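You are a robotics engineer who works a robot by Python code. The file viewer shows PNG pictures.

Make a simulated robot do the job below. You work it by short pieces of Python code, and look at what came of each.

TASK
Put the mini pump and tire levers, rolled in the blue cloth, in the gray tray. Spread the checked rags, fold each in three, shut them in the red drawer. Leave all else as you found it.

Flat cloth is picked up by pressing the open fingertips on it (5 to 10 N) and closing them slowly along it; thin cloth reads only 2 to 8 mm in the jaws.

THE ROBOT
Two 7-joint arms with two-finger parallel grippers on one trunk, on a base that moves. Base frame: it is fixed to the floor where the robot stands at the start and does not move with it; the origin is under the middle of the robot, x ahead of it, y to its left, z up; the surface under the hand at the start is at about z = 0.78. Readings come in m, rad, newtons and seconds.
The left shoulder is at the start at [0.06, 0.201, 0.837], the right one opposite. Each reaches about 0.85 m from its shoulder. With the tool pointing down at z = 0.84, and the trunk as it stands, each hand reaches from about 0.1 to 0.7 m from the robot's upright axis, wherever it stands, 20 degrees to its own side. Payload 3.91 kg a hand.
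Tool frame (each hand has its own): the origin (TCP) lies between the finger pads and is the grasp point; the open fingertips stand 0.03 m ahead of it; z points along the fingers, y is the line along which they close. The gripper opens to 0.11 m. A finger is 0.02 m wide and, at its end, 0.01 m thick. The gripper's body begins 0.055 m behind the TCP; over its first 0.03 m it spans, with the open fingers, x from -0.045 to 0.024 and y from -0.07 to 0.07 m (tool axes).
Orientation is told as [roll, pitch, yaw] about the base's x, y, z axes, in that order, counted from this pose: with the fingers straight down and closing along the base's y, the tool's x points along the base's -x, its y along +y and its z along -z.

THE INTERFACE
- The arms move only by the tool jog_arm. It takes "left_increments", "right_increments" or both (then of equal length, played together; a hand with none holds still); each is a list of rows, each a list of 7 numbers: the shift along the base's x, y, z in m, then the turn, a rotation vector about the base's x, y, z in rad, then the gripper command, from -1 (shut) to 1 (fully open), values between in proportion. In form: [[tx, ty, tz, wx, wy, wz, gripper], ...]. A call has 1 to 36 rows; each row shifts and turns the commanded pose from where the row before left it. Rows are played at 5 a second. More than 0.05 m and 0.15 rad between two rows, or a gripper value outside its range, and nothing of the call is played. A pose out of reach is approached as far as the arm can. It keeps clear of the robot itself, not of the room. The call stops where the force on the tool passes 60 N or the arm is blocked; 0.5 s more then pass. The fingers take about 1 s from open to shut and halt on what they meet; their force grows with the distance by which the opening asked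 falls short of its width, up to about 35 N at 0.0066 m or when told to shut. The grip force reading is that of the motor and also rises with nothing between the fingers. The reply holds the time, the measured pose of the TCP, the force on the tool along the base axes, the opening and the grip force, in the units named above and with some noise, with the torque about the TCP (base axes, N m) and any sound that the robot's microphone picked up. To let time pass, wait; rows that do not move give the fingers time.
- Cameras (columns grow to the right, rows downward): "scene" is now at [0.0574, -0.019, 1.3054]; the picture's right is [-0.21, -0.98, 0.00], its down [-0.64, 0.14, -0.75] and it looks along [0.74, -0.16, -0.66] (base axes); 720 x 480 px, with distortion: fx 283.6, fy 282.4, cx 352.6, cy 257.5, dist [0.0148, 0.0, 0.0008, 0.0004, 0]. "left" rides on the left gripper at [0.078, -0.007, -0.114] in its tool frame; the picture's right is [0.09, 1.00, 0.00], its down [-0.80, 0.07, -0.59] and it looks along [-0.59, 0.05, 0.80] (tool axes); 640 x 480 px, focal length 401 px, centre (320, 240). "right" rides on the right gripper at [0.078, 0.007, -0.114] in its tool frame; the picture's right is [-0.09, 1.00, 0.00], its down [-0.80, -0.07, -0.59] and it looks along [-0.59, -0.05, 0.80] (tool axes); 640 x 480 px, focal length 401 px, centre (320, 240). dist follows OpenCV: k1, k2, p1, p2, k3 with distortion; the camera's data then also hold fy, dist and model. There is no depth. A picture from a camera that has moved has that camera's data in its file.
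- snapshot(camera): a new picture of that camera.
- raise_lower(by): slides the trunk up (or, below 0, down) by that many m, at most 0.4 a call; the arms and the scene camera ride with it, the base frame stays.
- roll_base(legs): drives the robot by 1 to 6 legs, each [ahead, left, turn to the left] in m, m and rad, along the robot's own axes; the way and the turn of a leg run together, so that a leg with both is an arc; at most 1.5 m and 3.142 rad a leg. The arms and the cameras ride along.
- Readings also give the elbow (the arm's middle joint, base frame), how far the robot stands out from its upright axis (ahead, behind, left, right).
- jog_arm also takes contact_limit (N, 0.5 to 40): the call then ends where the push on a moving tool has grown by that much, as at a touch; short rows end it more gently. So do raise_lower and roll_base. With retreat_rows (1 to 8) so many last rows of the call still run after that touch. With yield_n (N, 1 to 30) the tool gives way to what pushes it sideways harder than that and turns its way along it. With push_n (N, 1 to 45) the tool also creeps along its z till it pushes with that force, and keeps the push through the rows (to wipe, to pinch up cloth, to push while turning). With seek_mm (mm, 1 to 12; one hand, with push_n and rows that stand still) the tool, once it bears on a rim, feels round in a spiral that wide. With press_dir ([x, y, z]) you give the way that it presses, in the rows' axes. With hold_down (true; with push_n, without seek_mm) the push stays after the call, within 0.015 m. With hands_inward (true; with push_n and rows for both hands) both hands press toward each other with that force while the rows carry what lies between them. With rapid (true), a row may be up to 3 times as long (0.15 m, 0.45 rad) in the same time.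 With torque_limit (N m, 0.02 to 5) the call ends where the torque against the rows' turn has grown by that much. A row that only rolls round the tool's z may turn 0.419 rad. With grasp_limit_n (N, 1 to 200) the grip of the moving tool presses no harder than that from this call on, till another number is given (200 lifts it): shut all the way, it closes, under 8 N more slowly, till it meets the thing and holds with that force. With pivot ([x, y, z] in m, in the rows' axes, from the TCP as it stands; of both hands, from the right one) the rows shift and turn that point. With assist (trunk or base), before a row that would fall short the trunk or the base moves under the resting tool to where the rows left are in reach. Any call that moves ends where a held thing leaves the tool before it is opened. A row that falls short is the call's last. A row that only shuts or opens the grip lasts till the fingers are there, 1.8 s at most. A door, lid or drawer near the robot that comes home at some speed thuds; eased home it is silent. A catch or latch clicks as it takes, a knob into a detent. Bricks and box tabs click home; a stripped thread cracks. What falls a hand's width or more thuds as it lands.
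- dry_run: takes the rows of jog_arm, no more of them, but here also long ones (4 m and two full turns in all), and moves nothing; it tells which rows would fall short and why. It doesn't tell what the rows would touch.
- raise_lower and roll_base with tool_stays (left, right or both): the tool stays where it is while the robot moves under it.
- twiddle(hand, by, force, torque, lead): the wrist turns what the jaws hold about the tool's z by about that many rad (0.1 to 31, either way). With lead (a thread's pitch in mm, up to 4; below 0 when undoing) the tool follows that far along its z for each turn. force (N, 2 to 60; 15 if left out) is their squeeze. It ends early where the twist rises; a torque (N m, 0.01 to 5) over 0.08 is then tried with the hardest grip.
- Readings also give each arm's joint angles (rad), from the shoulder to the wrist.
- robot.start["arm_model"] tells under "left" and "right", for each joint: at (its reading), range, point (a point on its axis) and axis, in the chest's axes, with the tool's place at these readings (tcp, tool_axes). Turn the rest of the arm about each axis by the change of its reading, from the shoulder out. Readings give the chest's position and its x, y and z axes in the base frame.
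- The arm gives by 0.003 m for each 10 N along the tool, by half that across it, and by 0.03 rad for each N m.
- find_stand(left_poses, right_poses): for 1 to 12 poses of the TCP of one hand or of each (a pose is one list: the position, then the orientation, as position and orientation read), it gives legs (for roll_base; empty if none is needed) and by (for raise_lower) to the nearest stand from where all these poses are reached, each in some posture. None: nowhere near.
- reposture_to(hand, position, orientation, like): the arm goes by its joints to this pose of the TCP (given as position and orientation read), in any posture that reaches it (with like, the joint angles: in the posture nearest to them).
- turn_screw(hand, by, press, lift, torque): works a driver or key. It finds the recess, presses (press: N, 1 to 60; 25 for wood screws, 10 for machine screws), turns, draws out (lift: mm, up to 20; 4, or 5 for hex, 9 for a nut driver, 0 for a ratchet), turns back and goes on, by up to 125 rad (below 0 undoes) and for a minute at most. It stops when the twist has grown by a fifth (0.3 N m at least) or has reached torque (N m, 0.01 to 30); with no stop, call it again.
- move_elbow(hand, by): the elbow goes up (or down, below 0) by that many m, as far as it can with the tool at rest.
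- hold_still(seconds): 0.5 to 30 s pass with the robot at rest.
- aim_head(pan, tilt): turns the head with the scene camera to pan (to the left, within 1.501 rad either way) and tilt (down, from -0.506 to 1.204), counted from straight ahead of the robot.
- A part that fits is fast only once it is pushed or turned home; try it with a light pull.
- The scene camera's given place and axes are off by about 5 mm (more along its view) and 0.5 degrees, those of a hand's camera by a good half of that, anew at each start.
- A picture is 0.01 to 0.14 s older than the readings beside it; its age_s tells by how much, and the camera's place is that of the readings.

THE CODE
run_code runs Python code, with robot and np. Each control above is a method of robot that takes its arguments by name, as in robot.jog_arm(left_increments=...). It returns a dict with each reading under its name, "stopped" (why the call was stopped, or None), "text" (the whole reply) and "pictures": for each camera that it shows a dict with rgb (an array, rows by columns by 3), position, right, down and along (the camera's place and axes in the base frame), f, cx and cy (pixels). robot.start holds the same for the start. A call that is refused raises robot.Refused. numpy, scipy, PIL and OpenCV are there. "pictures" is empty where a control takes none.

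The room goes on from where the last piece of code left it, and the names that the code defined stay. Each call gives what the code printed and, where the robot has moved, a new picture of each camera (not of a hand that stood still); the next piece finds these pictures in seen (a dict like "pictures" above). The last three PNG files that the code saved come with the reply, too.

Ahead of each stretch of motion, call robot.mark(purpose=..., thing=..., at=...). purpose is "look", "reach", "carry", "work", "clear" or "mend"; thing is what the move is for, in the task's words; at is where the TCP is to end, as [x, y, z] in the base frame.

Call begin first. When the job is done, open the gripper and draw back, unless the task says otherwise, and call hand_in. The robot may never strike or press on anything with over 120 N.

Request:
begin()

```text
The code runs in /workdir/runs/start0.
t: 0.0
left_position: [0.4973, 0.1303, 1.0105]
left_orientation: [0.0, 0.0, 0.0]
left_force: [0.0, 0.0, 0.0]
left_torque: [0.0, 0.0, 0.0]
left_opening: 0.1099
left_finger_force: 0.1
left_joint angles: [-0.44, 0.52, -0.03, 0.923, -0.318, 1.829, 0.353]
left_elbow: [0.212, 0.235, 1.137]
right_position: [0.4449, -0.2619, 0.9993]
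right_orientation: [0.0, 0.0, 0.0]
right_force: [0.0, 0.0, 0.0]
right_torque: [0.0, 0.0, 0.0]
right_opening: 0.1099
right_finger_force: 0.0
right_joint angles: [-0.222, 0.237, -0.054, 1.21, -0.339, 1.744, 0.117]
right_elbow: [0.138, -0.298, 1.151]
trunk travel left (down, up): [-0.281, 0.309]
robot x, y, heading: [0.0008, -0.0026, 0.006]
stands out: [0.54, 0.29, 0.31, 0.36]
chest position: [0.0015, -0.0003, 0.8366]
chest axes: [[1.0, 0.0, -0.0018], [0.0, 1.0, 0.0003], [0.0018, -0.0003, 1.0]]
head pan, tilt: [-0.215, 0.717]
at 0 s; pictures: scene, right, left
```

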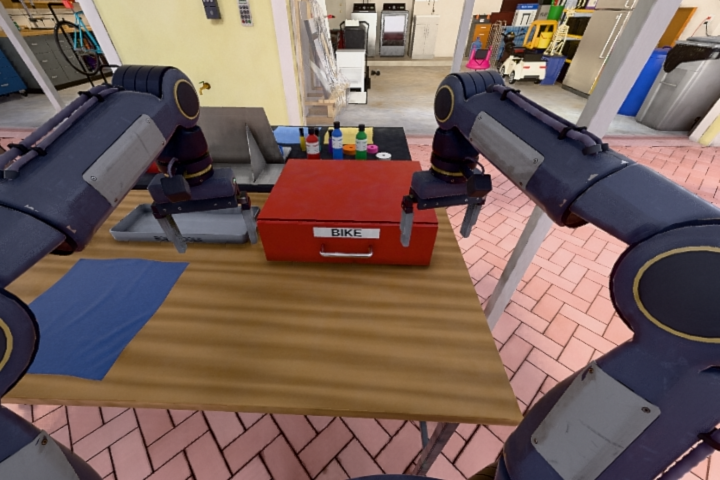

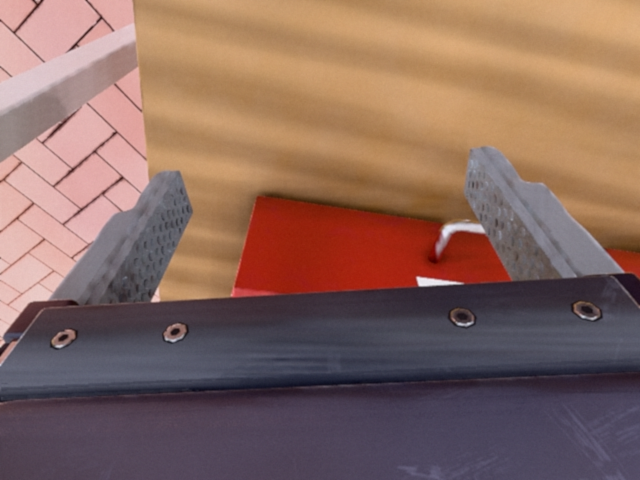

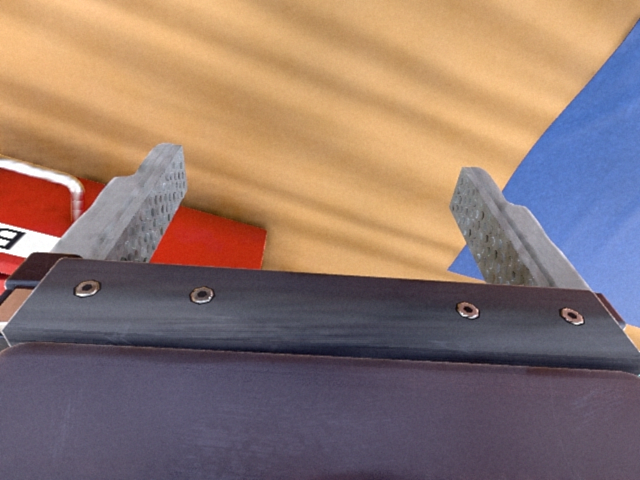

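```python
import numpy as np, cv2
from PIL import Image
print(robot.start.keys())
for k,v in robot.start.items():
    if k not in('pictures','text'): print(k,v)
for c,p in robot.start['pictures'].items():
    print(c,{k:v for k,v in p.items() if k!='rgb'})
def save(p,name,scale=1,crop=None):
    im=p['rgb']
    if crop: im=im[crop[1]:crop[3],crop[0]:crop[2]]
    if scale!=1: im=cv2.resize(im,None,fx=scale,fy=scale,interpolation=cv2.INTER_CUBIC)
    Image.fromarray(im).save(name)
P0=robot.start['pictures']['scene']
robot.mark(purpose="look",thing="the table with rags, pump and levers",at=[0.4973,0.1303,1.0105])
r=robot.aim_head(pan=0.6,tilt=0.72)
print(r['text'])
```

```text
dict_keys(['stopped', 'text', 't', 'left_position', 'left_orientation', 'left_force', 'left_torque', 'left_opening', 'left_finger_force', 'left_joint angles', 'left_elbow', 'right_position', 'right_orientation', 'right_force', 'right_torque', 'right_opening', 'right_finger_force', 'right_joint angles', 'right_elbow', 'trunk travel left (down, up)', 'robot x, y, heading', 'stands out', 'chest position', 'chest axes', 'head pan, tilt', 'pictures', 'arm_model'])
stopped None
t 0.0
left_position [0.4973, 0.1303, 1.0105]
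left_orientation [0.0, 0.0, 0.0]
left_force [0.0, 0.0, 0.0]
left_torque [0.0, 0.0, 0.0]
left_opening 0.1099
left_finger_force 0.1
left_joint angles [-0.44, 0.52, -0.03, 0.923, -0.318, 1.829, 0.353]
left_elbow [0.212, 0.235, 1.137]
right_position [0.4449, -0.2619, 0.9993]
right_orientation [0.0, 0.0, 0.0]
right_force [0.0, 0.0, 0.0]
right_torque [0.0, 0.0, 0.0]
right_opening 0.1099
right_finger_force 0.0
right_joint angles [-0.222, 0.237, -0.054, 1.21, -0.339, 1.744, 0.117]
right_elbow [0.138, -0.298, 1.151]
trunk travel left (down, up) [-0.281, 0.309]
robot x, y, heading [0.0008, -0.0026, 0.006]
stands out [0.54, 0.29, 0.31, 0.36]
chest position [0.0015, -0.0003, 0.8366]
chest axes [[1.0, 0.0, -0.0018], [0.0, 1.0, 0.0003], [0.0018, -0.0003, 1.0]]
head pan, tilt [-0.215, 0.717]
arm_model {'left': {'at': [-0.43982, 0.52063, -0.02897, 0.92398, -0.31678, 1.82841, 0.35256], 'range': [[-2.25147, 2.25147], [-1.46608, 2.05949], [-2.56563, 2.56563], [0.03491, 2.6529], [-2.86234, 2.86234], [-2.00713, 2.00713], [-3.00197, 3.00197]], 'point': [[0.0587, 0.1464, -0.1509], [0.0585, 0.2017, 0.0003], [0.1039, 0.2117, 0.0903], [0.21, 0.2351, 0.3005], [0.3006, 0.2018, 0.3263], [0.4929, 0.131, 0.3809], [0.4932, 0.131, 0.3109]], 'axis': [[-0.0017, 0.3432, 0.9393], [0.4263, 0.8499, -0.3098], [-0.4484, -0.0988, -0.8883], [0.4034, 0.8645, -0.2998], [-0.9068, 0.3337, -0.2578], [0.3451, 0.9386, 0.0012], [-0.0032, -0.0001, 1.0]], 'slides': [False, False, False, False, False, False, False], 'tcp': [0.4936, 0.131, 0.1759], 'tool_axes': [[-1.0, -0.0002, -0.0032], [-0.0002, 1.0, 0.0001], [0.0032, 0.0001, -1.0]]}, 'right': {'at': [-0.22131, 0.23754, -0.05393, 1.21039, -0.33807, 1.74306, 0.11764], 'range': [[-2.25147, 2.25147], [-1.46608, 2.05949], [-2.56563, 2.56563], [0.03491, 2.6529], [-2.86234, 2.86234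], [-2.00713, 2.00713], [-3.00197, 3.00197]], 'point': [[0.0587, -0.146, -0.1508], [0.0585, -0.2011, 0.0004], [0.0816, -0.23, 0.0948], [0.1355, -0.2973, 0.3152], [0.2331, -0.2857, 0.3326], [0.4405, -0.2611, 0.3698], [0.4408, -0.2612, 0.2998]], 'axis': [[0.0017, 0.3426, -0.9395], [-0.2201, 0.9166, 0.3338], [0.2278, -0.2845, 0.9312], [-0.1686, 0.9304, 0.3255], [0.9777, 0.1159, 0.175], [-0.1176, 0.9931, -0.0011], [0.0037, -0.0006, -1.0]], 'slides': [False, False, False, False, False, False, False], 'tcp': [0.4413, -0.2612, 0.1648], 'tool_axes': [[-1.0, -0.0002, -0.0037], [-0.0002, 1.0, -0.0006], [0.0037, -0.0006, -1.0]]}}
scene {'position': array([ 0.0574, -0.019 ,  1.3054]), 'right': array([-2.134e-01, -9.770e-01,  1.000e-04]), 'down': array([-0.6433,  0.1405, -0.7526]), 'along': array([ 0.7353, -0.1607, -0.6584]), 'f': 283.6, 'cx': 352.6, 'cy': 257.5, 'fy': 282.4, 'dist': array([0.0148, 0.    , 0.0008, 0.0004, 0.    ]), 'model': 'radial', 'age_s': 0.033}
right {'position': array([ 0.3661, -0.255 ,  1.1116]), 'right': array([ 0.0867,  0.9962, -0.001 ]), 'down': array([ 0.8013, -0.0692,  0.5943]), 'along': array([ 0.592 , -0.0523, -0.8043]), 'f': 401.4, 'cx': 320.0, 'cy': 240.0, 'age_s': 0.047}
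left {'position': array([0.4193, 0.1236, 1.124 ]), 'right': array([-8.93e-02,  9.96e-01, -3.00e-04]), 'down': array([0.8014, 0.0721, 0.5938]), 'along': array([ 0.5914,  0.0529, -0.8046]), 'f': 401.4, 'cx': 320.0, 'cy': 240.0, 'age_s': 0.031}
t: 1.5
left_position: [0.4974, 0.1302, 1.0109]
left_orientation: [0.002, 0.002, 0.0]
left_force: [-0.1, -0.1, -0.1]
left_torque: [0.01, -0.01, -0.01]
left_opening: 0.1099
left_finger_force: 0.0
left_joint angles: [-0.44, 0.522, -0.03, 0.922, -0.318, 1.831, 0.353]
left_elbow: [0.213, 0.234, 1.137]
right_position: [0.445, -0.262, 0.9995]
right_orientation: [0.0, 0.002, 0.0]
right_force: [0.0, 0.0, 0.0]
right_torque: [0.0, -0.01, 0.01]
right_opening: 0.1099
right_finger_force: 0.1
right_joint angles: [-0.222, 0.239, -0.054, 1.208, -0.337, 1.745, 0.117]
right_elbow: [0.138, -0.298, 1.151]
trunk travel left (down, up): [-0.281, 0.309]
robot x, y, heading: [0.0008, -0.0026, 0.006]
stands out: [0.55, 0.29, 0.31, 0.36]
chest position: [0.0015, -0.0003, 0.8366]
chest axes: [[1.0, 0.0, -0.0018], [0.0, 1.0, 0.0003], [0.0018, -0.0003, 1.0]]
head pan, tilt: [0.599, 0.721]
at 2 s; pictures: scene
```

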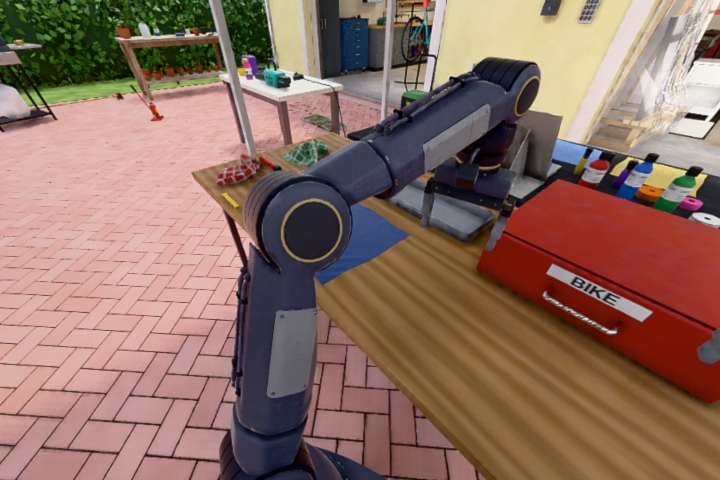

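```python
def ray(p,u,v):
    fy=p.get('fy',p['f'])
    K=np.array([[p['f'],0,p['cx']],[0,fy,p['cy']],[0,0,1.]])
    d=p.get('dist',None)
    if d is None: x,y=(u-p['cx'])/p['f'],(v-p['cy'])/fy
    else: x,y=cv2.undistortPoints(np.array([[[u,v]]],float),K,np.array(d,float))[0,0]
    r=np.array(p['right'])*x+np.array(p['down'])*y+np.array(p['along'])
    return r/np.linalg.norm(r)
def px(p,u,v,z=0.78):
    r=ray(p,u,v);o=np.array(p['position'])
    return o+r*(z-o[2])/r[2]
def proj(p,X):
    X=np.array(X,float)-np.array(p['position'])
    x,y,z=X@np.array(p['right']),X@np.array(p['down']),X@np.array(p['along'])
    x/=z;y/=z
    d=p.get('dist',None)
    if d is not None:
        r2=x*x+y*y
        xx=x*(1+d[0]*r2)+2*d[2]*x*y+d[3]*(r2+2*x*x); yy=y*(1+d[0]*r2)+d[2]*(r2+2*y*y)+2*d[3]*x*y
        x,y=xx,yy
    return np.array([p['cx']+p['f']*x,p['cy']+p.get('fy',p['f'])*y])
def tri(obs):
    A=np.zeros((3,3));b=np.zeros(3)
    for p,u,v in obs:
        r=ray(p,u,v);M=np.eye(3)-np.outer(r,r);A+=M;b+=M@np.array(p['position'])
    X=np.linalg.solve(A,b)
    return X,[np.round(proj(p,X)-np.array([u,v]),1) for p,u,v in obs]
np.set_printoptions(precision=4,suppress=True,linewidth=150)
P1=seen['scene']
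save(P1,'a.png',4,(170,120,430,300))
save(P0,'b.png',3,(0,100,480,420))
for n,(u,v) in dict(tabR=(522,424),tabL=(5,402),tabRfar=(440,200),cl1=(188,263),cl2=(102,380),cl3=(80,259),cl4=(30,372),boxL=(265,262),boxR=(430,266),trayL=(115,240),trayR=(248,244)).items(): print(n,px(P0,u,v))
for n,(u,v) in dict(t1=(192,172),t2=(500,470),t3=(320,300),red=(238,175),green=(306,155),yel=(231,200),pump=(268,162)).items(): print(n,px(P1,u,v))
```

```text
tabR [ 0.1699 -0.3331  0.78  ]
tabL [0.3982 0.5294 0.78  ]
tabRfar [ 0.8896 -0.5282  0.78  ]
cl1 [0.7183 0.2985 0.78  ]
cl2 [0.4041 0.3837 0.78  ]
cl3 [0.7996 0.5904 0.78  ]
cl4 [0.4519 0.5217 0.78  ]
boxL [0.6773 0.0931 0.78  ]
boxR [ 0.565  -0.3452  0.78  ]
trayL [0.8751 0.532  0.78  ]
trayR [0.7704 0.1434 0.78  ]
t1 [0.6097 1.2626 0.78  ]
t2 [ 0.2613 -0.07    0.78  ]
t3 [0.3653 0.363  0.78  ]
red [0.7011 1.0789 0.78  ]
green [1.0256 0.9882 0.78  ]
yel [0.551  0.9315 0.78  ]
pump [0.866 1.076 0.78 ]
at 2 s; pictures: a.png, b.png
```

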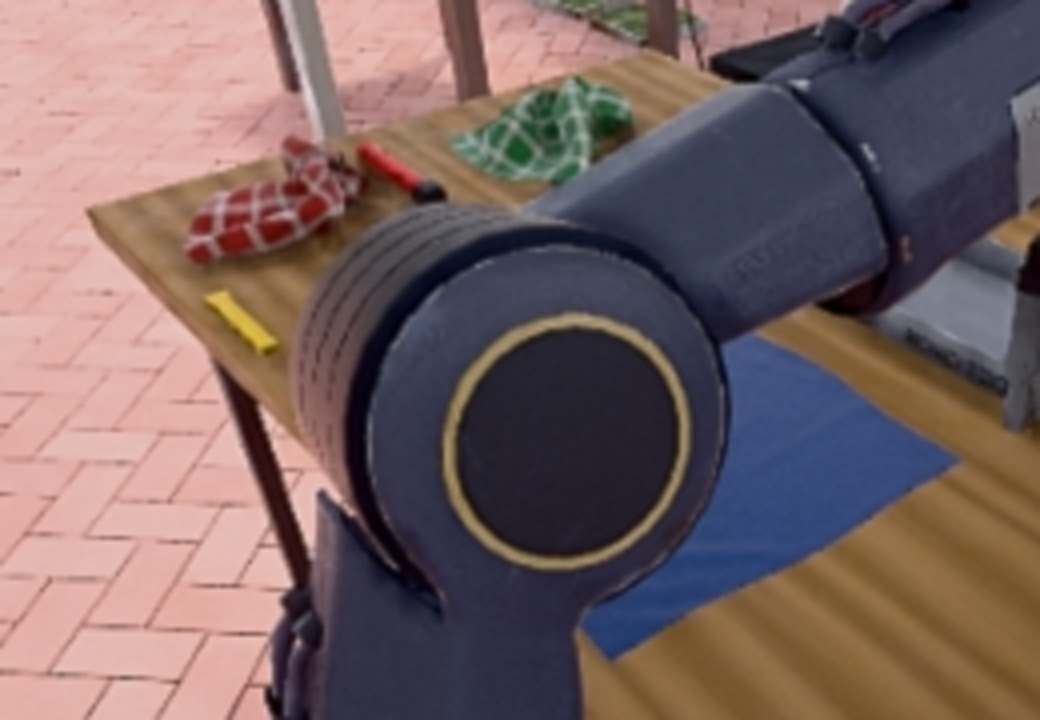

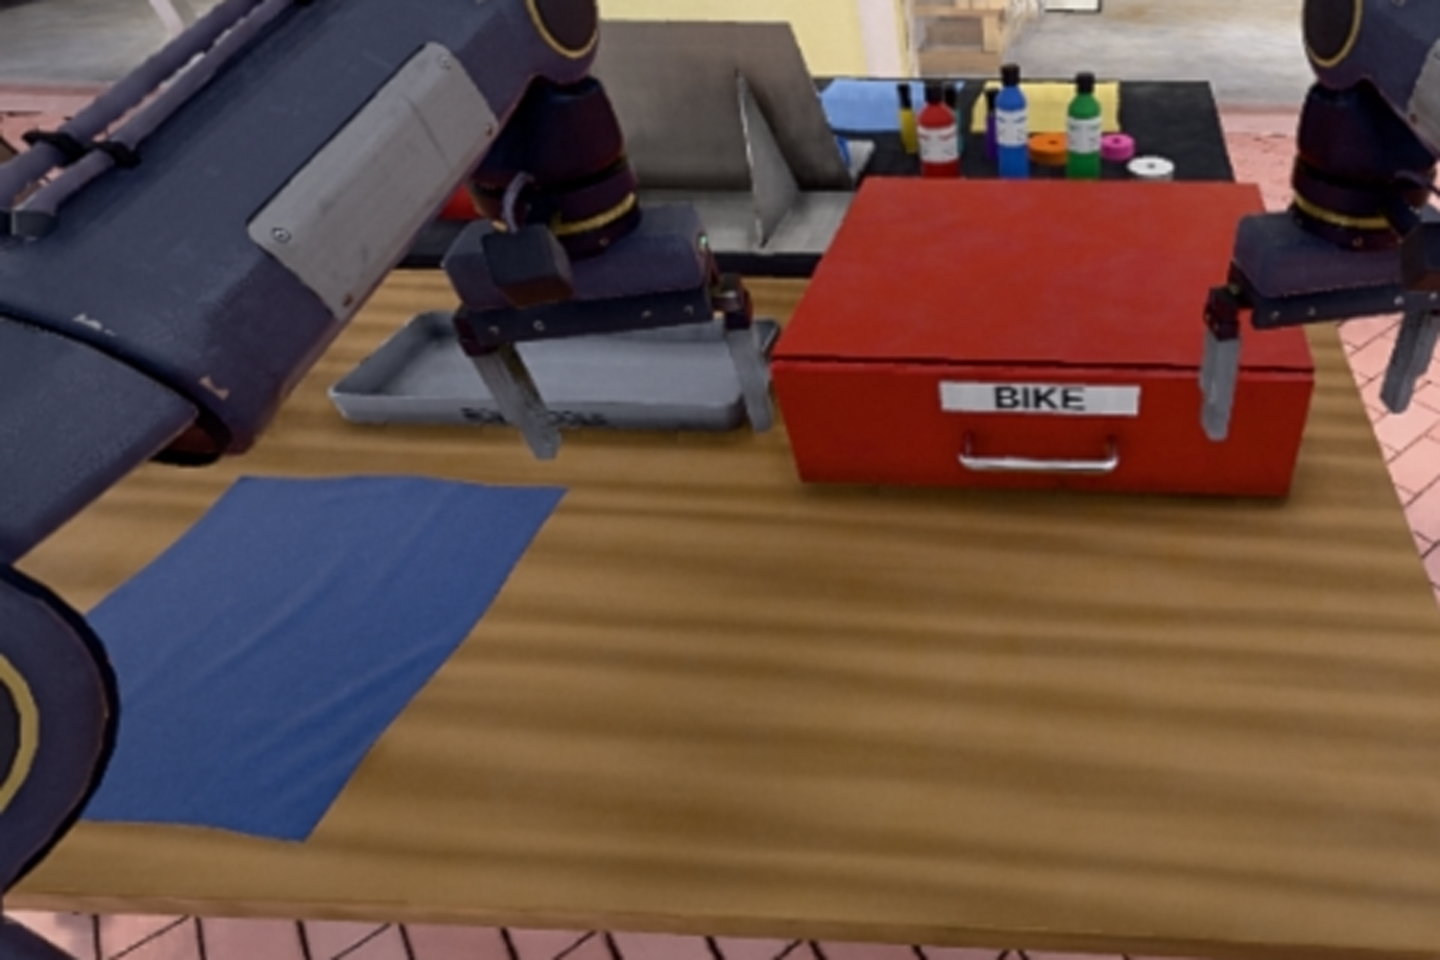

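```python
TH=-0.269
U=np.array([np.cos(TH),np.sin(TH),0]);V=np.array([-np.sin(TH),np.cos(TH),0]);Z=np.array([0,0,1.])
def B(u,v,z=0.0): return U*u+V*v+Z*z
def T(X): X=np.array(X,float); return np.array([X@U,X@V,X[2]])
def pt(p,a,b,z=0.78): return T(px(p,a,b,z))
S=dict(r)
def upd(r):
    global S
    S.update({k:v for k,v in r.items() if k not in('pictures',)})
    return r
def leg_to(u,v,h=TH):
    x,y,h0=S['robot x, y, heading']
    d=B(u,v)[:2]-np.array([x,y]);dh=h-h0
    m=h0+dh/2;k=np.sinc(dh/2/np.pi)
    return [float((d[0]*np.cos(m)+d[1]*np.sin(m))/k),float((-d[0]*np.sin(m)+d[1]*np.cos(m))/k),float(dh)]
L=leg_to(-0.02,0.92);print(L)
robot.mark(purpose="reach",thing="mini pump and tire levers",at=list(B(0.477,1.05,1.01)))
r=upd(robot.roll_base(legs=[L]));print(r['stopped'],r['robot x, y, heading'])
r=upd(robot.raise_lower(by=0.18,tool_stays='both'));print(r['stopped'])
r=upd(robot.aim_head(pan=0.0,tilt=0.9));print(r['text'])
```

```text
[0.10548861106939428, 0.9194252263986191, -0.275]
None [0.2256, 0.8922, -0.274]
None
t: 11.2
left_position: [0.743, 0.8863, 1.0108]
left_orientation: [0.002, 0.002, -0.274]
left_force: [-0.1, 0.0, -0.1]
left_torque: [0.0, -0.01, 0.0]
left_opening: 0.1099
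left_finger_force: 0.0
left_joint angles: [-0.339, 0.531, -0.054, 1.461, -0.323, 1.269, 0.405]
left_elbow: [0.509, 1.074, 1.31]
right_position: [0.5859, 0.523, 0.9988]
right_orientation: [0.0, 0.0, -0.274]
right_force: [-0.2, 0.3, 0.0]
right_torque: [-0.04, -0.02, 0.0]
right_opening: 0.1099
right_finger_force: 0.1
right_joint angles: [-0.112, 0.293, -0.112, 1.695, -0.346, 1.178, 0.141]
right_elbow: [0.298, 0.562, 1.324]
trunk travel left (down, up): [-0.461, 0.129]
robot x, y, heading: [0.2256, 0.8922, -0.274]
stands out: [0.55, 0.29, 0.32, 0.37]
chest position: [0.2309, 0.8948, 1.0162]
chest axes: [[0.9625, -0.2711, -0.0019], [0.2711, 0.9625, 0.0003], [0.0017, -0.0008, 1.0]]
head pan, tilt: [-0.002, 0.899]
at 11 s; pictures: scene, right, left
```

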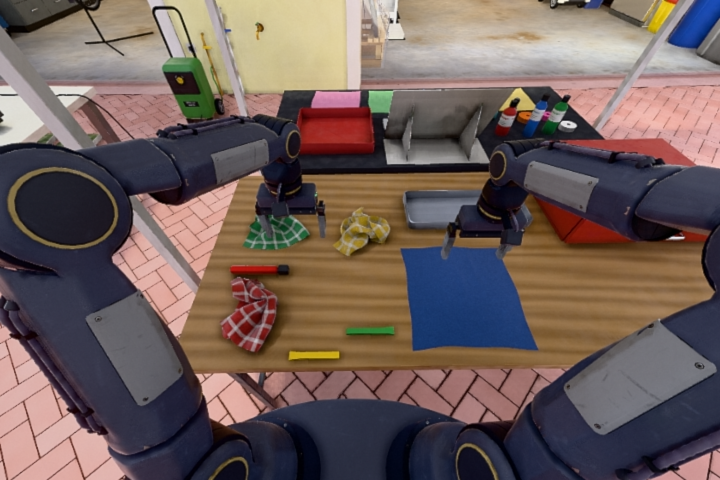

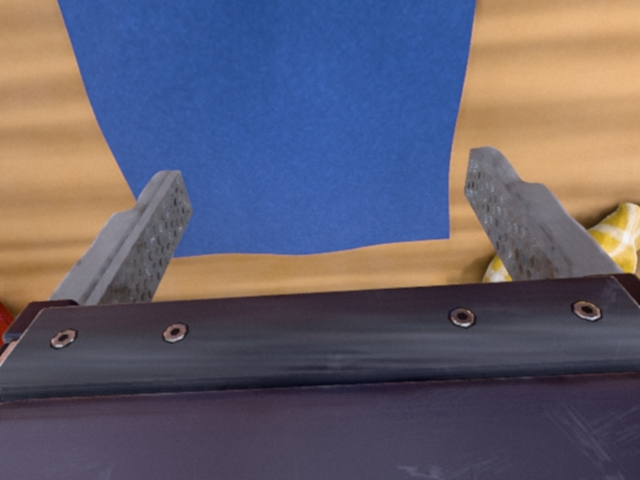

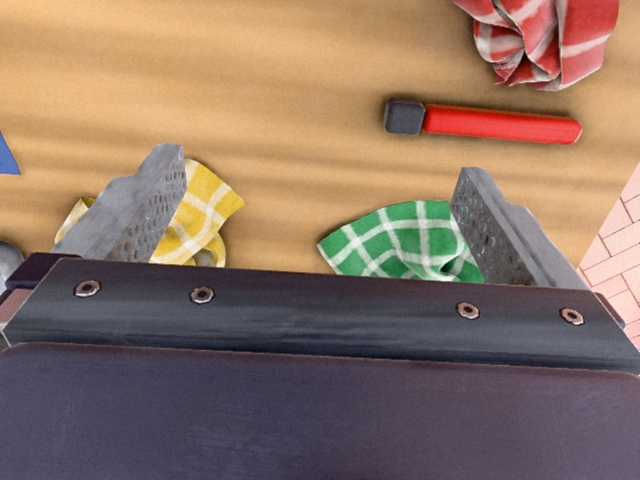

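```python
def projN(p,X):
    X=X-np.array(p['position'])
    x,y,z=X@np.array(p['right']),X@np.array(p['down']),X@np.array(p['along'])
    z=np.where(z<1e-3,1e-3,z)
    x=x/z;y=y/z
    d=p.get('dist',None)
    if d is not None:
        r2=x*x+y*y
        xx=x*(1+d[0]*r2)+2*d[2]*x*y+d[3]*(r2+2*x*x); yy=y*(1+d[0]*r2)+d[2]*(r2+2*y*y)+2*d[3]*x*y
        x,y=xx,yy
    return p['cx']+p['f']*x,p['cy']+p.get('fy',p['f'])*y
def top(p,name,u0,u1,v0,v1,z=0.78,res=None,grid=0.05,marks=()):
    if res is None: res=max((u1-u0)/900,(v1-v0)/1300)
    us=np.arange(u1,u0,-res);vs=np.arange(v1,v0,-res)
    UU,VV=np.meshgrid(us,vs,indexing='ij')
    X=UU[...,None]*U+VV[...,None]*V+z*Z
    a,b=projN(p,X)
    im=cv2.remap(p['rgb'],np.clip(a,-10,2000).astype(np.float32),np.clip(b,-10,2000).astype(np.float32),cv2.INTER_CUBIC)
    raw=im.copy()
    if grid:
        ov=im.copy()
        for u in np.arange(np.ceil(u0/grid)*grid,u1,grid):
            y=int(round((u1-u)/res));cv2.line(ov,(0,y),(im.shape[1],y),(255,255,255),1)
        for v in np.arange(np.ceil(v0/grid)*grid,v1,grid):
            x=int(round((v1-v)/res));cv2.line(ov,(x,0),(x,im.shape[0]),(255,255,255),1)
        im=cv2.addWeighted(ov,0.3,im,0.7,0)
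        for u in np.arange(np.ceil(u0/grid)*grid,u1,grid):
            y=int(round((u1-u)/res));cv2.putText(im,'%.2f'%u,(2,y-2),0,0.42,(0,255,255),1,cv2.LINE_AA)
        for v in np.arange(np.ceil(v0/grid)*grid,v1,grid):
            x=int(round((v1-v)/res));cv2.putText(im,'%.2f'%v,(x+2,12),0,0.42,(0,255,255),1,cv2.LINE_AA)
    for m in marks:
        cv2.drawMarker(im,(int(round((v1-m[1])/res)),int(round((u1-m[0])/res))),(255,0,255),cv2.MARKER_CROSS,12,1)
    if name: Image.fromarray(im).save(name)
    return raw
P2=dict(seen)
top(P2['scene'],'a.png',0.2,1.05,0.25,1.45)
top(P2['left'],'b.png',0.35,0.8,0.75,1.42)
save(P2['scene'],'c.png',3,(170,160,570,390))
```

```text
at 11 s; pictures: a.png, b.png, c.png
```

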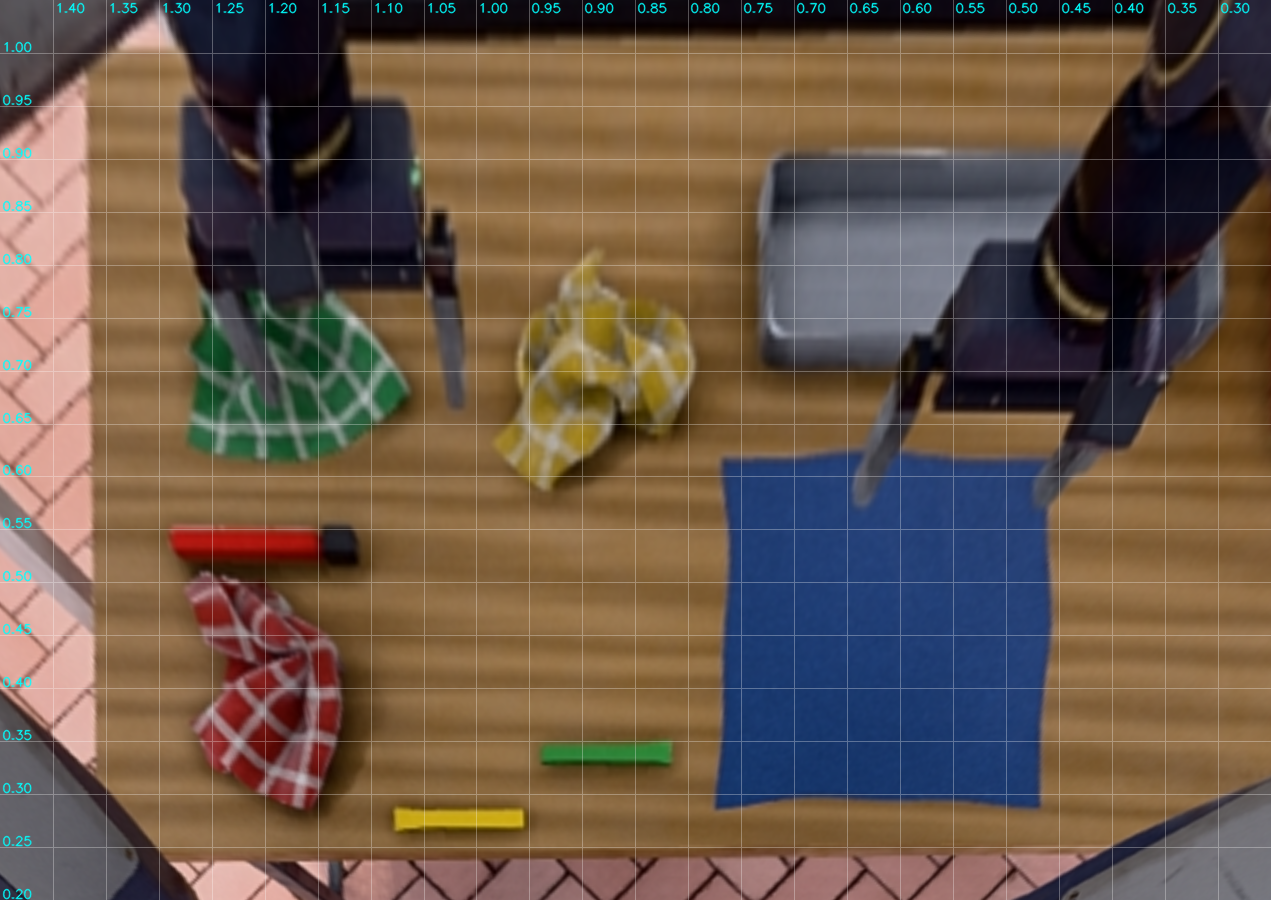

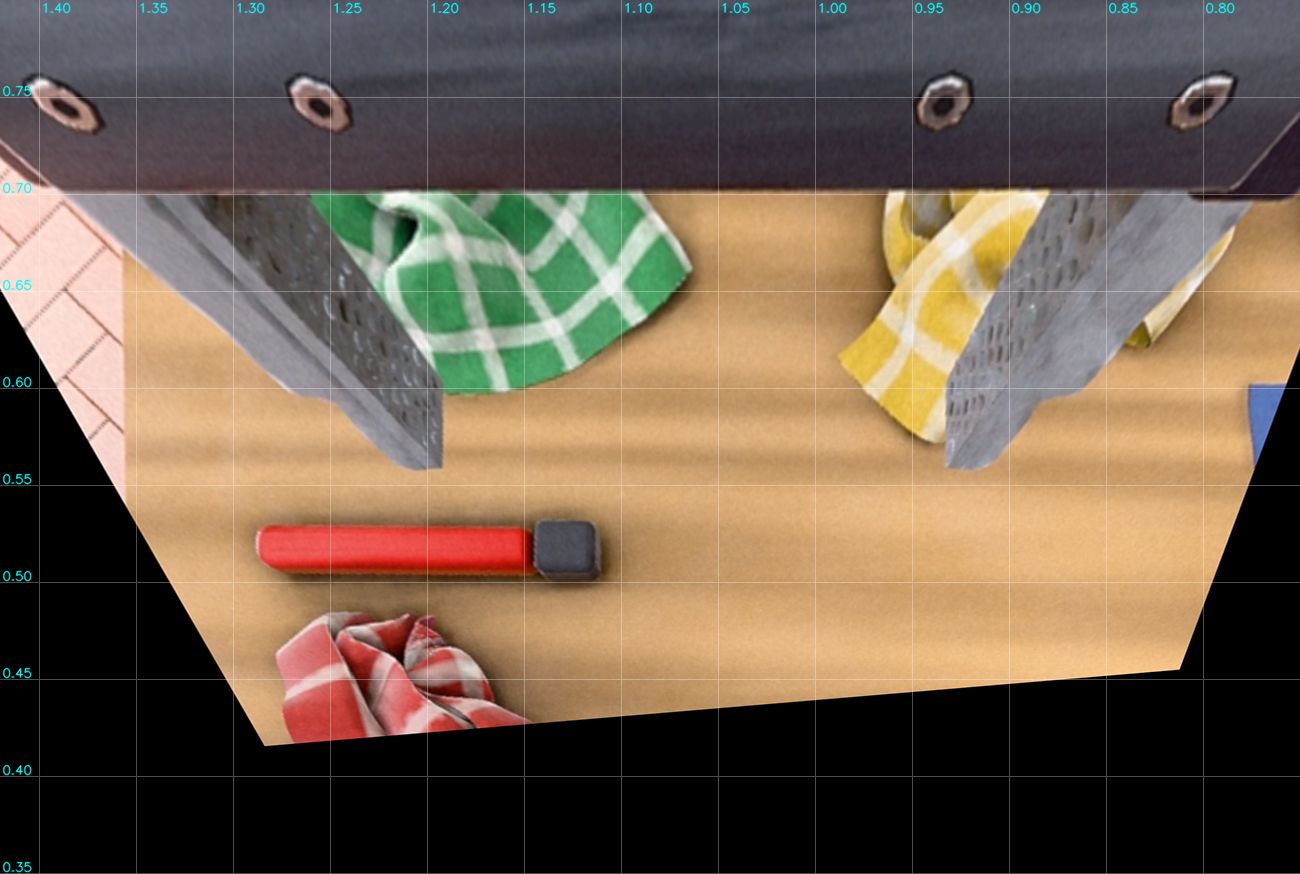

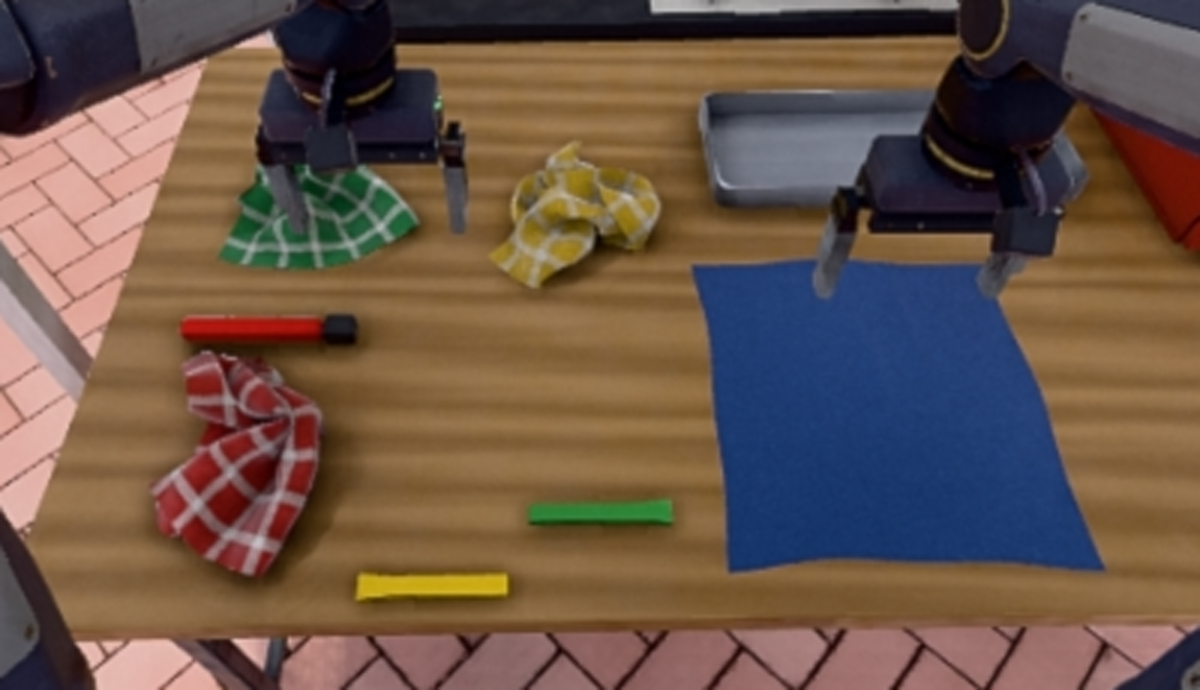

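```python
def corner(p,u,v,w=4):
    g=cv2.cvtColor(p['rgb'],cv2.COLOR_RGB2LAB)[...,2].astype(np.float32)
    c=np.array([[[u,v]]],np.float32)
    cv2.cornerSubPix(g,c,(w,w),(-1,-1),(3,30,0.01))
    return tuple(c[0,0])
PS=robot.start['pictures']
obsFL=[(PS['scene'],80,259),(P2['scene'],401,248.5),(P2['left'],20,175),(P2['right'],449,238)]
obsFL=[(p,)+corner(p,a,b,3) for p,a,b in obsFL]
X,e=tri(obsFL);print('FL',T(X),e,[pt(*o) for o in obsFL])
obsFR=[(PS['scene'],188,263),(P1,409,236),(PS['left'],448,270)]
obsFR=[(p,)+corner(p,a,b,3) for p,a,b in obsFR]
X,e=tri(obsFR);print('FR',T(X),e,[pt(*o) for o in obsFR])
obsNR=[(PS['scene'],102,380),(P1,323,285),(P2['scene'],537.5,350)]
obsNR=[(p,)+corner(p,a,b,3) for p,a,b in obsNR]
X,e=tri(obsNR);print('NR',T(X),e,[pt(*o) for o in obsNR])
for z in (0.78,0.79,0.795,0.80,0.81):
    print(z,pt(P2['left'],385,114,z),pt(P2['left'],582,132,z),pt(P2['scene'],231,269.5,z),pt(P2['scene'],289,270,z))
save(P2['left'],'a.png',4,(360,0,640,180))
print(S['text'])
```

```text
FL [0.6052 0.7736 0.7845] [array([-1. ,  2.1]), array([-1.1,  1.9]), array([-4.1,  5.1]), array([-1.5,  6.5])] [array([0.6185, 0.7843, 0.78  ]), array([0.6167, 0.7683, 0.78  ]), array([0.602 , 0.7758, 0.78  ]), array([0.6005, 0.7758, 0.78  ])]
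FR [0.5721 0.4426 0.8211] [array([-1.2,  0.1]), array([1.4, 1.2]), array([2.5, 1.8])] [array([0.6162, 0.4776, 0.78  ]), array([0.6196, 0.482 , 0.78  ]), array([0.598 , 0.4674, 0.78  ])]
NR [0.2841 0.4741 0.7887] [array([-1.4, -0.1]), array([0.5, 0.7]), array([-0.1, -0.1])] [array([0.2878, 0.4795, 0.78  ]), array([0.2888, 0.4837, 0.78  ]), array([0.2872, 0.4682, 0.78  ])]
0.78 [0.5158 1.1116 0.78  ] [0.5171 1.2891 0.78  ] [0.5358 1.2846 0.78  ] [0.5325 1.1109 0.78  ]
0.79 [0.5125 1.1097 0.79  ] [0.5138 1.2821 0.79  ] [0.5285 1.2794 0.79  ] [0.5253 1.1082 0.79  ]
0.795 [0.5108 1.1087 0.795 ] [0.5121 1.2785 0.795 ] [0.5249 1.2768 0.795 ] [0.5217 1.1068 0.795 ]
0.8 [0.5092 1.1078 0.8   ] [0.5105 1.275  0.8   ] [0.5212 1.2741 0.8   ] [0.5181 1.1055 0.8   ]
0.81 [0.5059 1.1059 0.81  ] [0.5072 1.2679 0.81  ] [0.5139 1.2689 0.81  ] [0.5108 1.1028 0.81  ]
t: 11.2
left_position: [0.743, 0.8863, 1.0108]
left_orientation: [0.002, 0.002, -0.274]
left_force: [-0.1, 0.0, -0.1]
left_torque: [0.0, -0.01, 0.0]
left_opening: 0.1099
left_finger_force: 0.0
left_joint angles: [-0.339, 0.531, -0.054, 1.461, -0.323, 1.269, 0.405]
left_elbow: [0.509, 1.074, 1.31]
right_position: [0.5859, 0.523, 0.9988]
right_orientation: [0.0, 0.0, -0.274]
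right_force: [-0.2, 0.3, 0.0]
right_torque: [-0.04, -0.02, 0.0]
right_opening: 0.1099
right_finger_force: 0.1
right_joint angles: [-0.112, 0.293, -0.112, 1.695, -0.346, 1.178, 0.141]
right_elbow: [0.298, 0.562, 1.324]
trunk travel left (down, up): [-0.461, 0.129]
robot x, y, heading: [0.2256, 0.8922, -0.274]
stands out: [0.55, 0.29, 0.32, 0.37]
chest position: [0.2309, 0.8948, 1.0162]
chest axes: [[0.9625, -0.2711, -0.0019], [0.2711, 0.9625, 0.0003], [0.0017, -0.0008, 1.0]]
head pan, tilt: [-0.002, 0.899]
at 11 s; pictures: a.png
```

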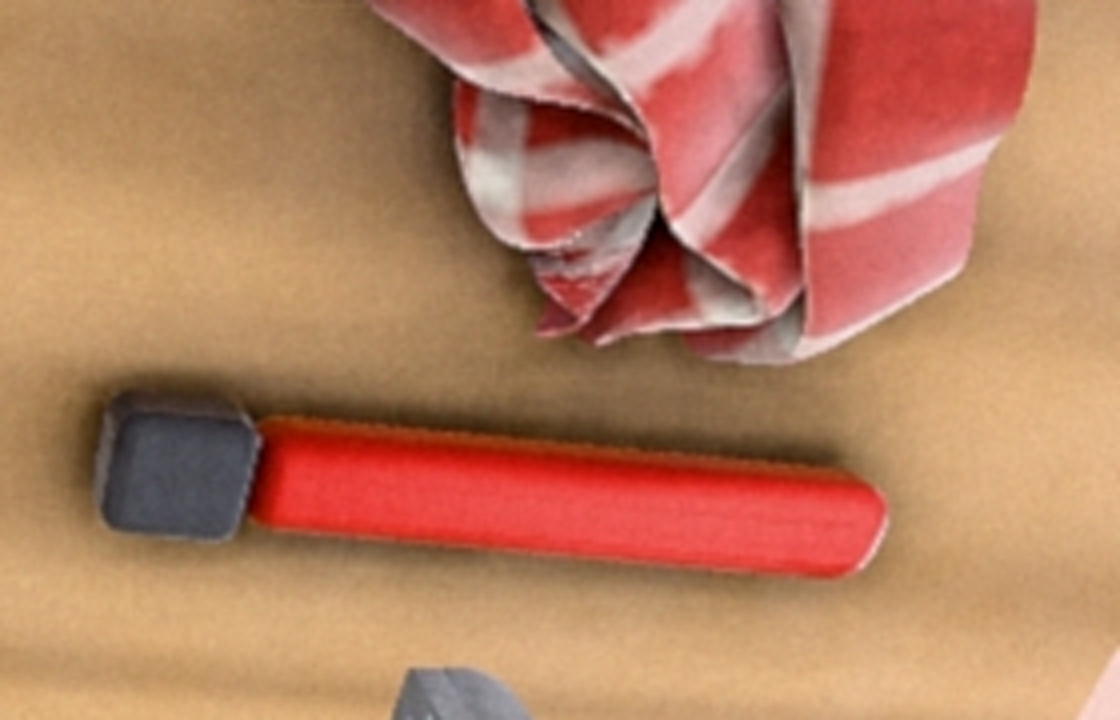

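```python
from scipy.spatial.transform import Rotation as Rot, Slerp
from scipy.interpolate import PchipInterpolator
RT=Rot.from_euler('z',TH)
def ori(yaw=0,tu=0,tv=0):
    # yaw (deg) from the table's axes; then tilt so the wrist leans toward +u by tu and toward +v by tv (deg)
    return RT*Rot.from_rotvec(np.radians([-tv,tu,0]))*Rot.from_euler('z',np.radians(yaw))
R0=np.diag([-1.,1,-1])
def tz(R): return T(R.as_matrix()@R0[:,2])
def tip(p,R): return np.array(p,float)-0.03*tz(R)   # TCP for a fingertip point
G={'left':0.11,'right':0.11}
def cur(h): return T(S[h+'_position']),Rot.from_euler('xyz',S[h+'_orientation'])
def st():
    for h in('left','right'):
        p,R=cur(h);e=np.degrees((RT.inv()*R).as_euler('xyz'))
        print(h,'tcp',p,'tip',p+0.03*tz(R),'rpy',np.round(e,1),'open',S[h+'_opening'],'ff',S[h+'_finger_force'],'F',np.round(T(S[h+'_force']),1),'q',S[h+'_joint angles'])
    x,y,hh=S['robot x, y, heading'];print('base',T([x,y,0])[:2],round(hh-TH,3),'t',S['t'],'stopped',S['stopped'],'chest z',S['chest position'][2])
def plan(left=None,right=None,step=0.04,astep=0.125,ease=True):
    W={h:w for h,w in(('left',left),('right',right)) if w}
    n=max(len(w) for w in W.values());K={}
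    for h,w in W.items():
        p,R=cur(h);g=G[h];k=[(p,R,g)]
        for i in range(n):
            x=w[i] if i<len(w) else None
            if x is not None:
                x=tuple(x)+(None,)*(3-len(x))
                if x[0] is not None:p=np.array(x[0],float)
                if x[1] is not None:R=x[1]
                if x[2] is not None:g=x[2]
            k.append((p,R,g))
        K[h]=k
    steps=step if hasattr(step,'__len__') else [step]*n
    d=[max(max(np.linalg.norm(k[i+1][0]-k[i][0])/steps[i],(k[i+1][1]*k[i][1].inv()).magnitude()/astep,abs(k[i+1][2]-k[i][2])/0.025,0.05) for k in K.values()) for i in range(n)]
    s=np.r_[0,np.cumsum(d)]
    N=max(1,int(np.ceil(s[-1]+(1.0 if ease and s[-1]>2 else 0))))
    while True:
        w=np.ones(N)
        if ease and N>3: w[0]=0.55;w[-1]=0.45
        t=np.clip(np.r_[0,np.cumsum(w)]/w.sum()*s[-1],0,s[-1])
        out={};ok=True
        for h,k in K.items():
            P=PchipInterpolator(s,np.array([x[0] for x in k]))(t)
            Rs=Slerp(s,Rot.concatenate([x[1] for x in k]))(t)
            g=np.interp(t,s,[x[2] for x in k])
            rows=[]
            for i in range(N):
                dp=B(*(P[i+1]-P[i]));dr=(Rs[i+1]*Rs[i].inv()).as_rotvec()
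                if np.linalg.norm(dp)>0.0495 or np.linalg.norm(dr)>0.148: ok=False
                rows.append([float(a) for a in (*dp,*dr,np.clip(g[i+1]/0.055-1,-1,1))])
            out[h]=rows
        if ok: return out
        N+=1
def dry(rows):
    N=len(next(iter(rows.values())))
    k=int(np.ceil(N/36));kw={}
    for h,rw in rows.items():
        o=[]
        for i in range(0,N,k):
            c=np.array(rw[i:i+k]);R=Rot.identity()
            for x in c:R=Rot.from_rotvec(x[3:6])*R
            o.append([float(a) for a in(*c[:,:3].sum(0),*R.as_rotvec(),c[-1,6])])
        kw[h+'_increments']=o
    return robot.dry_run(**kw)
LOG=[]
def play(rows,**kw):
    N=len(next(iter(rows.values())))
    for i in range(0,N,36):
        r=upd(robot.jog_arm(**{h+'_increments':rw[i:i+36] for h,rw in rows.items()},**kw))
        for h,rw in rows.items(): G[h]=(rw[i:i+36][-1][6]+1)*0.055
        extra=[l for l in r['text'].split('\n') if not l.startswith(('t:','left_','right_','trunk travel','robot x','stands out','chest ','head pan'))]
        if extra and any(e.strip() for e in extra): print('  >>',' | '.join(extra))
        if r['stopped']: print('STOP',r['stopped']);break
    return r
def go(left=None,right=None,step=0.04,astep=0.125,ease=True,**kw): return play(plan(left,right,step,astep,ease),**kw)
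def mark(purpose,thing,p): robot.mark(purpose=purpose,thing=thing,at=[float(a) for a in B(*p)])
def snap(c):
    r=robot.snapshot(camera=c);return r['pictures'][c]
RL=ori(-90);RR=ori(90)
rows=plan(left=[((0.511,1.185,0.885),RL,0.05)],right=[((0.328,0.88,0.87),RR,0.045)])
print(len(rows['left']));print(dry(rows)['text'])
```

```text
14
every row is in reach
at 11 s; pictures: scene
```

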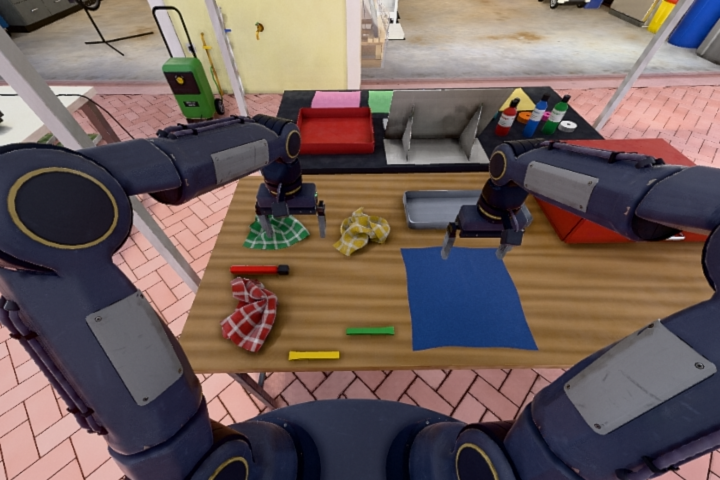

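```python
mark("reach","mini pump and green tire lever",(0.511,1.185,0.885))
r=play(rows);st()
```

```text
>> left joints allow a turn about the tool's z of: [1.92, -5.411] | right joints allow a turn about the tool's z of: [5.061, -2.967]
left tcp [0.51   1.1861 0.8857] tip [0.51   1.186  0.8557] rpy [  0.   -0.2 -89.8] open 0.0493 ff 0.0 F [-0.1 -0.1 -0.2] q [0.195, 0.663, 0.183, 1.508, -0.543, 1.028, -1.316]
right tcp [0.3266 0.8797 0.8709] tip [0.3265 0.8797 0.8409] rpy [ 0.2  0.  90.3] open 0.0441 ff 0.0 F [-0.1  0.2  0.2] q [-0.353, 0.604, 0.229, 2.08, -0.632, 0.771, -0.503]
base [-0.0196  0.9201] -0.005 t 15.3 stopped None chest z 1.0162
at 15 s; pictures: scene, right, left
```

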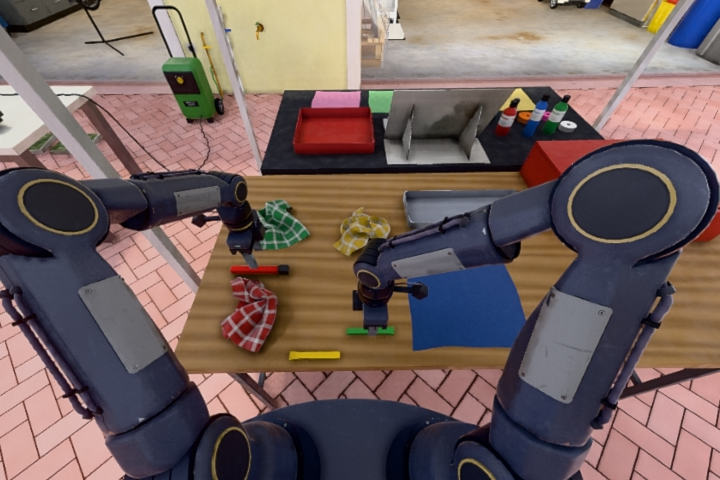

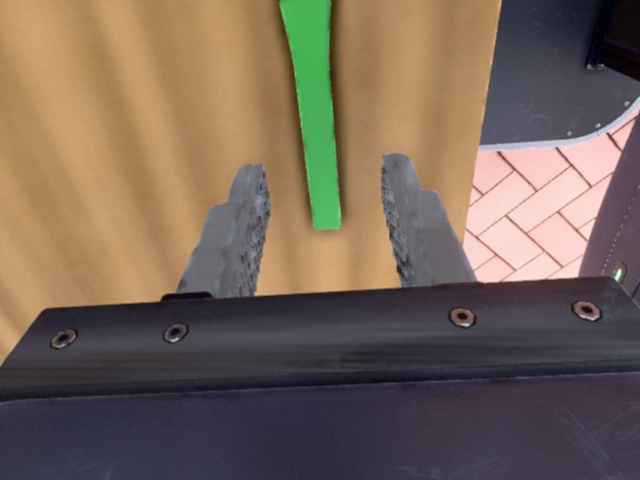

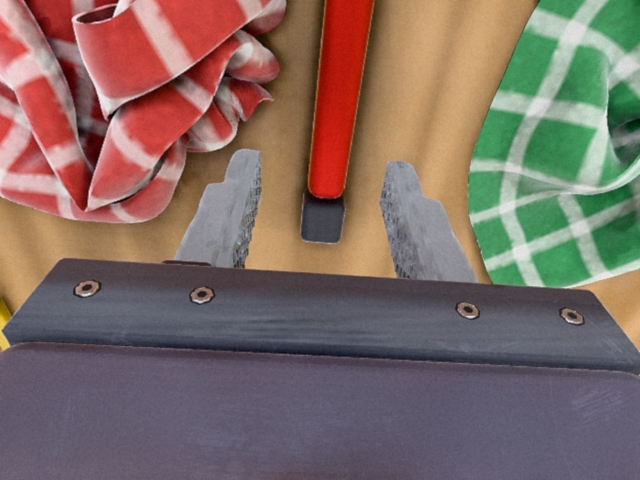

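```python
P3=dict(seen)
for z in (0.78,0.786,0.79):
    print('lever',z,[pt(P3['right'],a,b,z) for a,b in((313,229),(341,228),(298,100),(333,100))])
for z in (0.79,0.8,0.806):
    print('pump',z,[pt(P3['left'],a,b,z) for a,b in((308,180),(346,182),(325,5),(374,8),(302,240),(341,242))])
top(P3['right'],'a.png',0.22,0.45,0.78,0.98,z=0.785,grid=0.02)
top(P3['left'],'b.png',0.3,0.72,1.05,1.33,z=0.795,grid=0.02)
# fingertips in the scene picture, for its calibration
save(P3['scene'],'c.png',5,(200,200,440,370))
for h in('left','right'):
    p,R=cur(h);o=S[h+'_opening']
    print(h,[proj(P3['scene'],B(*(p+0.03*tz(R)+np.array([s*(o/2+0.005),0,0])))) for s in(-1,1)])
```

```text
lever 0.78 [array([0.3352, 0.942 , 0.78  ]), array([0.3179, 0.9427, 0.78  ]), array([0.3354, 0.8631, 0.78  ]), array([0.3179, 0.8646, 0.78  ])]
lever 0.786 [array([0.3347, 0.9379, 0.786 ]), array([0.318 , 0.9385, 0.786 ]), array([0.3349, 0.8613, 0.786 ]), array([0.318 , 0.8627, 0.786 ])]
lever 0.79 [array([0.3344, 0.9351, 0.79  ]), array([0.318 , 0.9358, 0.79  ]), array([0.3346, 0.8601, 0.79  ]), array([0.318 , 0.8615, 0.79  ])]
pump 0.79 [array([0.506 , 1.1524, 0.79  ]), array([0.5283, 1.1531, 0.79  ]), array([0.507 , 1.2417, 0.79  ]), array([0.5293, 1.2426, 0.79  ]), array([0.5054, 1.1084, 0.79  ]), array([0.5308, 1.1091, 0.79  ])]
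pump 0.8 [array([0.5058, 1.1578, 0.8   ]), array([0.5271, 1.1585, 0.8   ]), array([0.5068, 1.2428, 0.8   ]), array([0.528 , 1.2436, 0.8   ]), array([0.5053, 1.1159, 0.8   ]), array([0.5295, 1.1166, 0.8   ])]
pump 0.806 [array([0.5057, 1.161 , 0.806 ]), array([0.5263, 1.1617, 0.806 ]), array([0.5067, 1.2435, 0.806 ]), array([0.5272, 1.2443, 0.806 ]), array([0.5052, 1.1204, 0.806 ]), array([0.5287, 1.121 , 0.806 ])]
left [array([253.4175, 269.4036]), array([257.8865, 252.2963])]
right [array([371.0892, 335.3974]), array([370.0251, 314.2372])]
at 15 s; pictures: a.png, b.png, c.png
```

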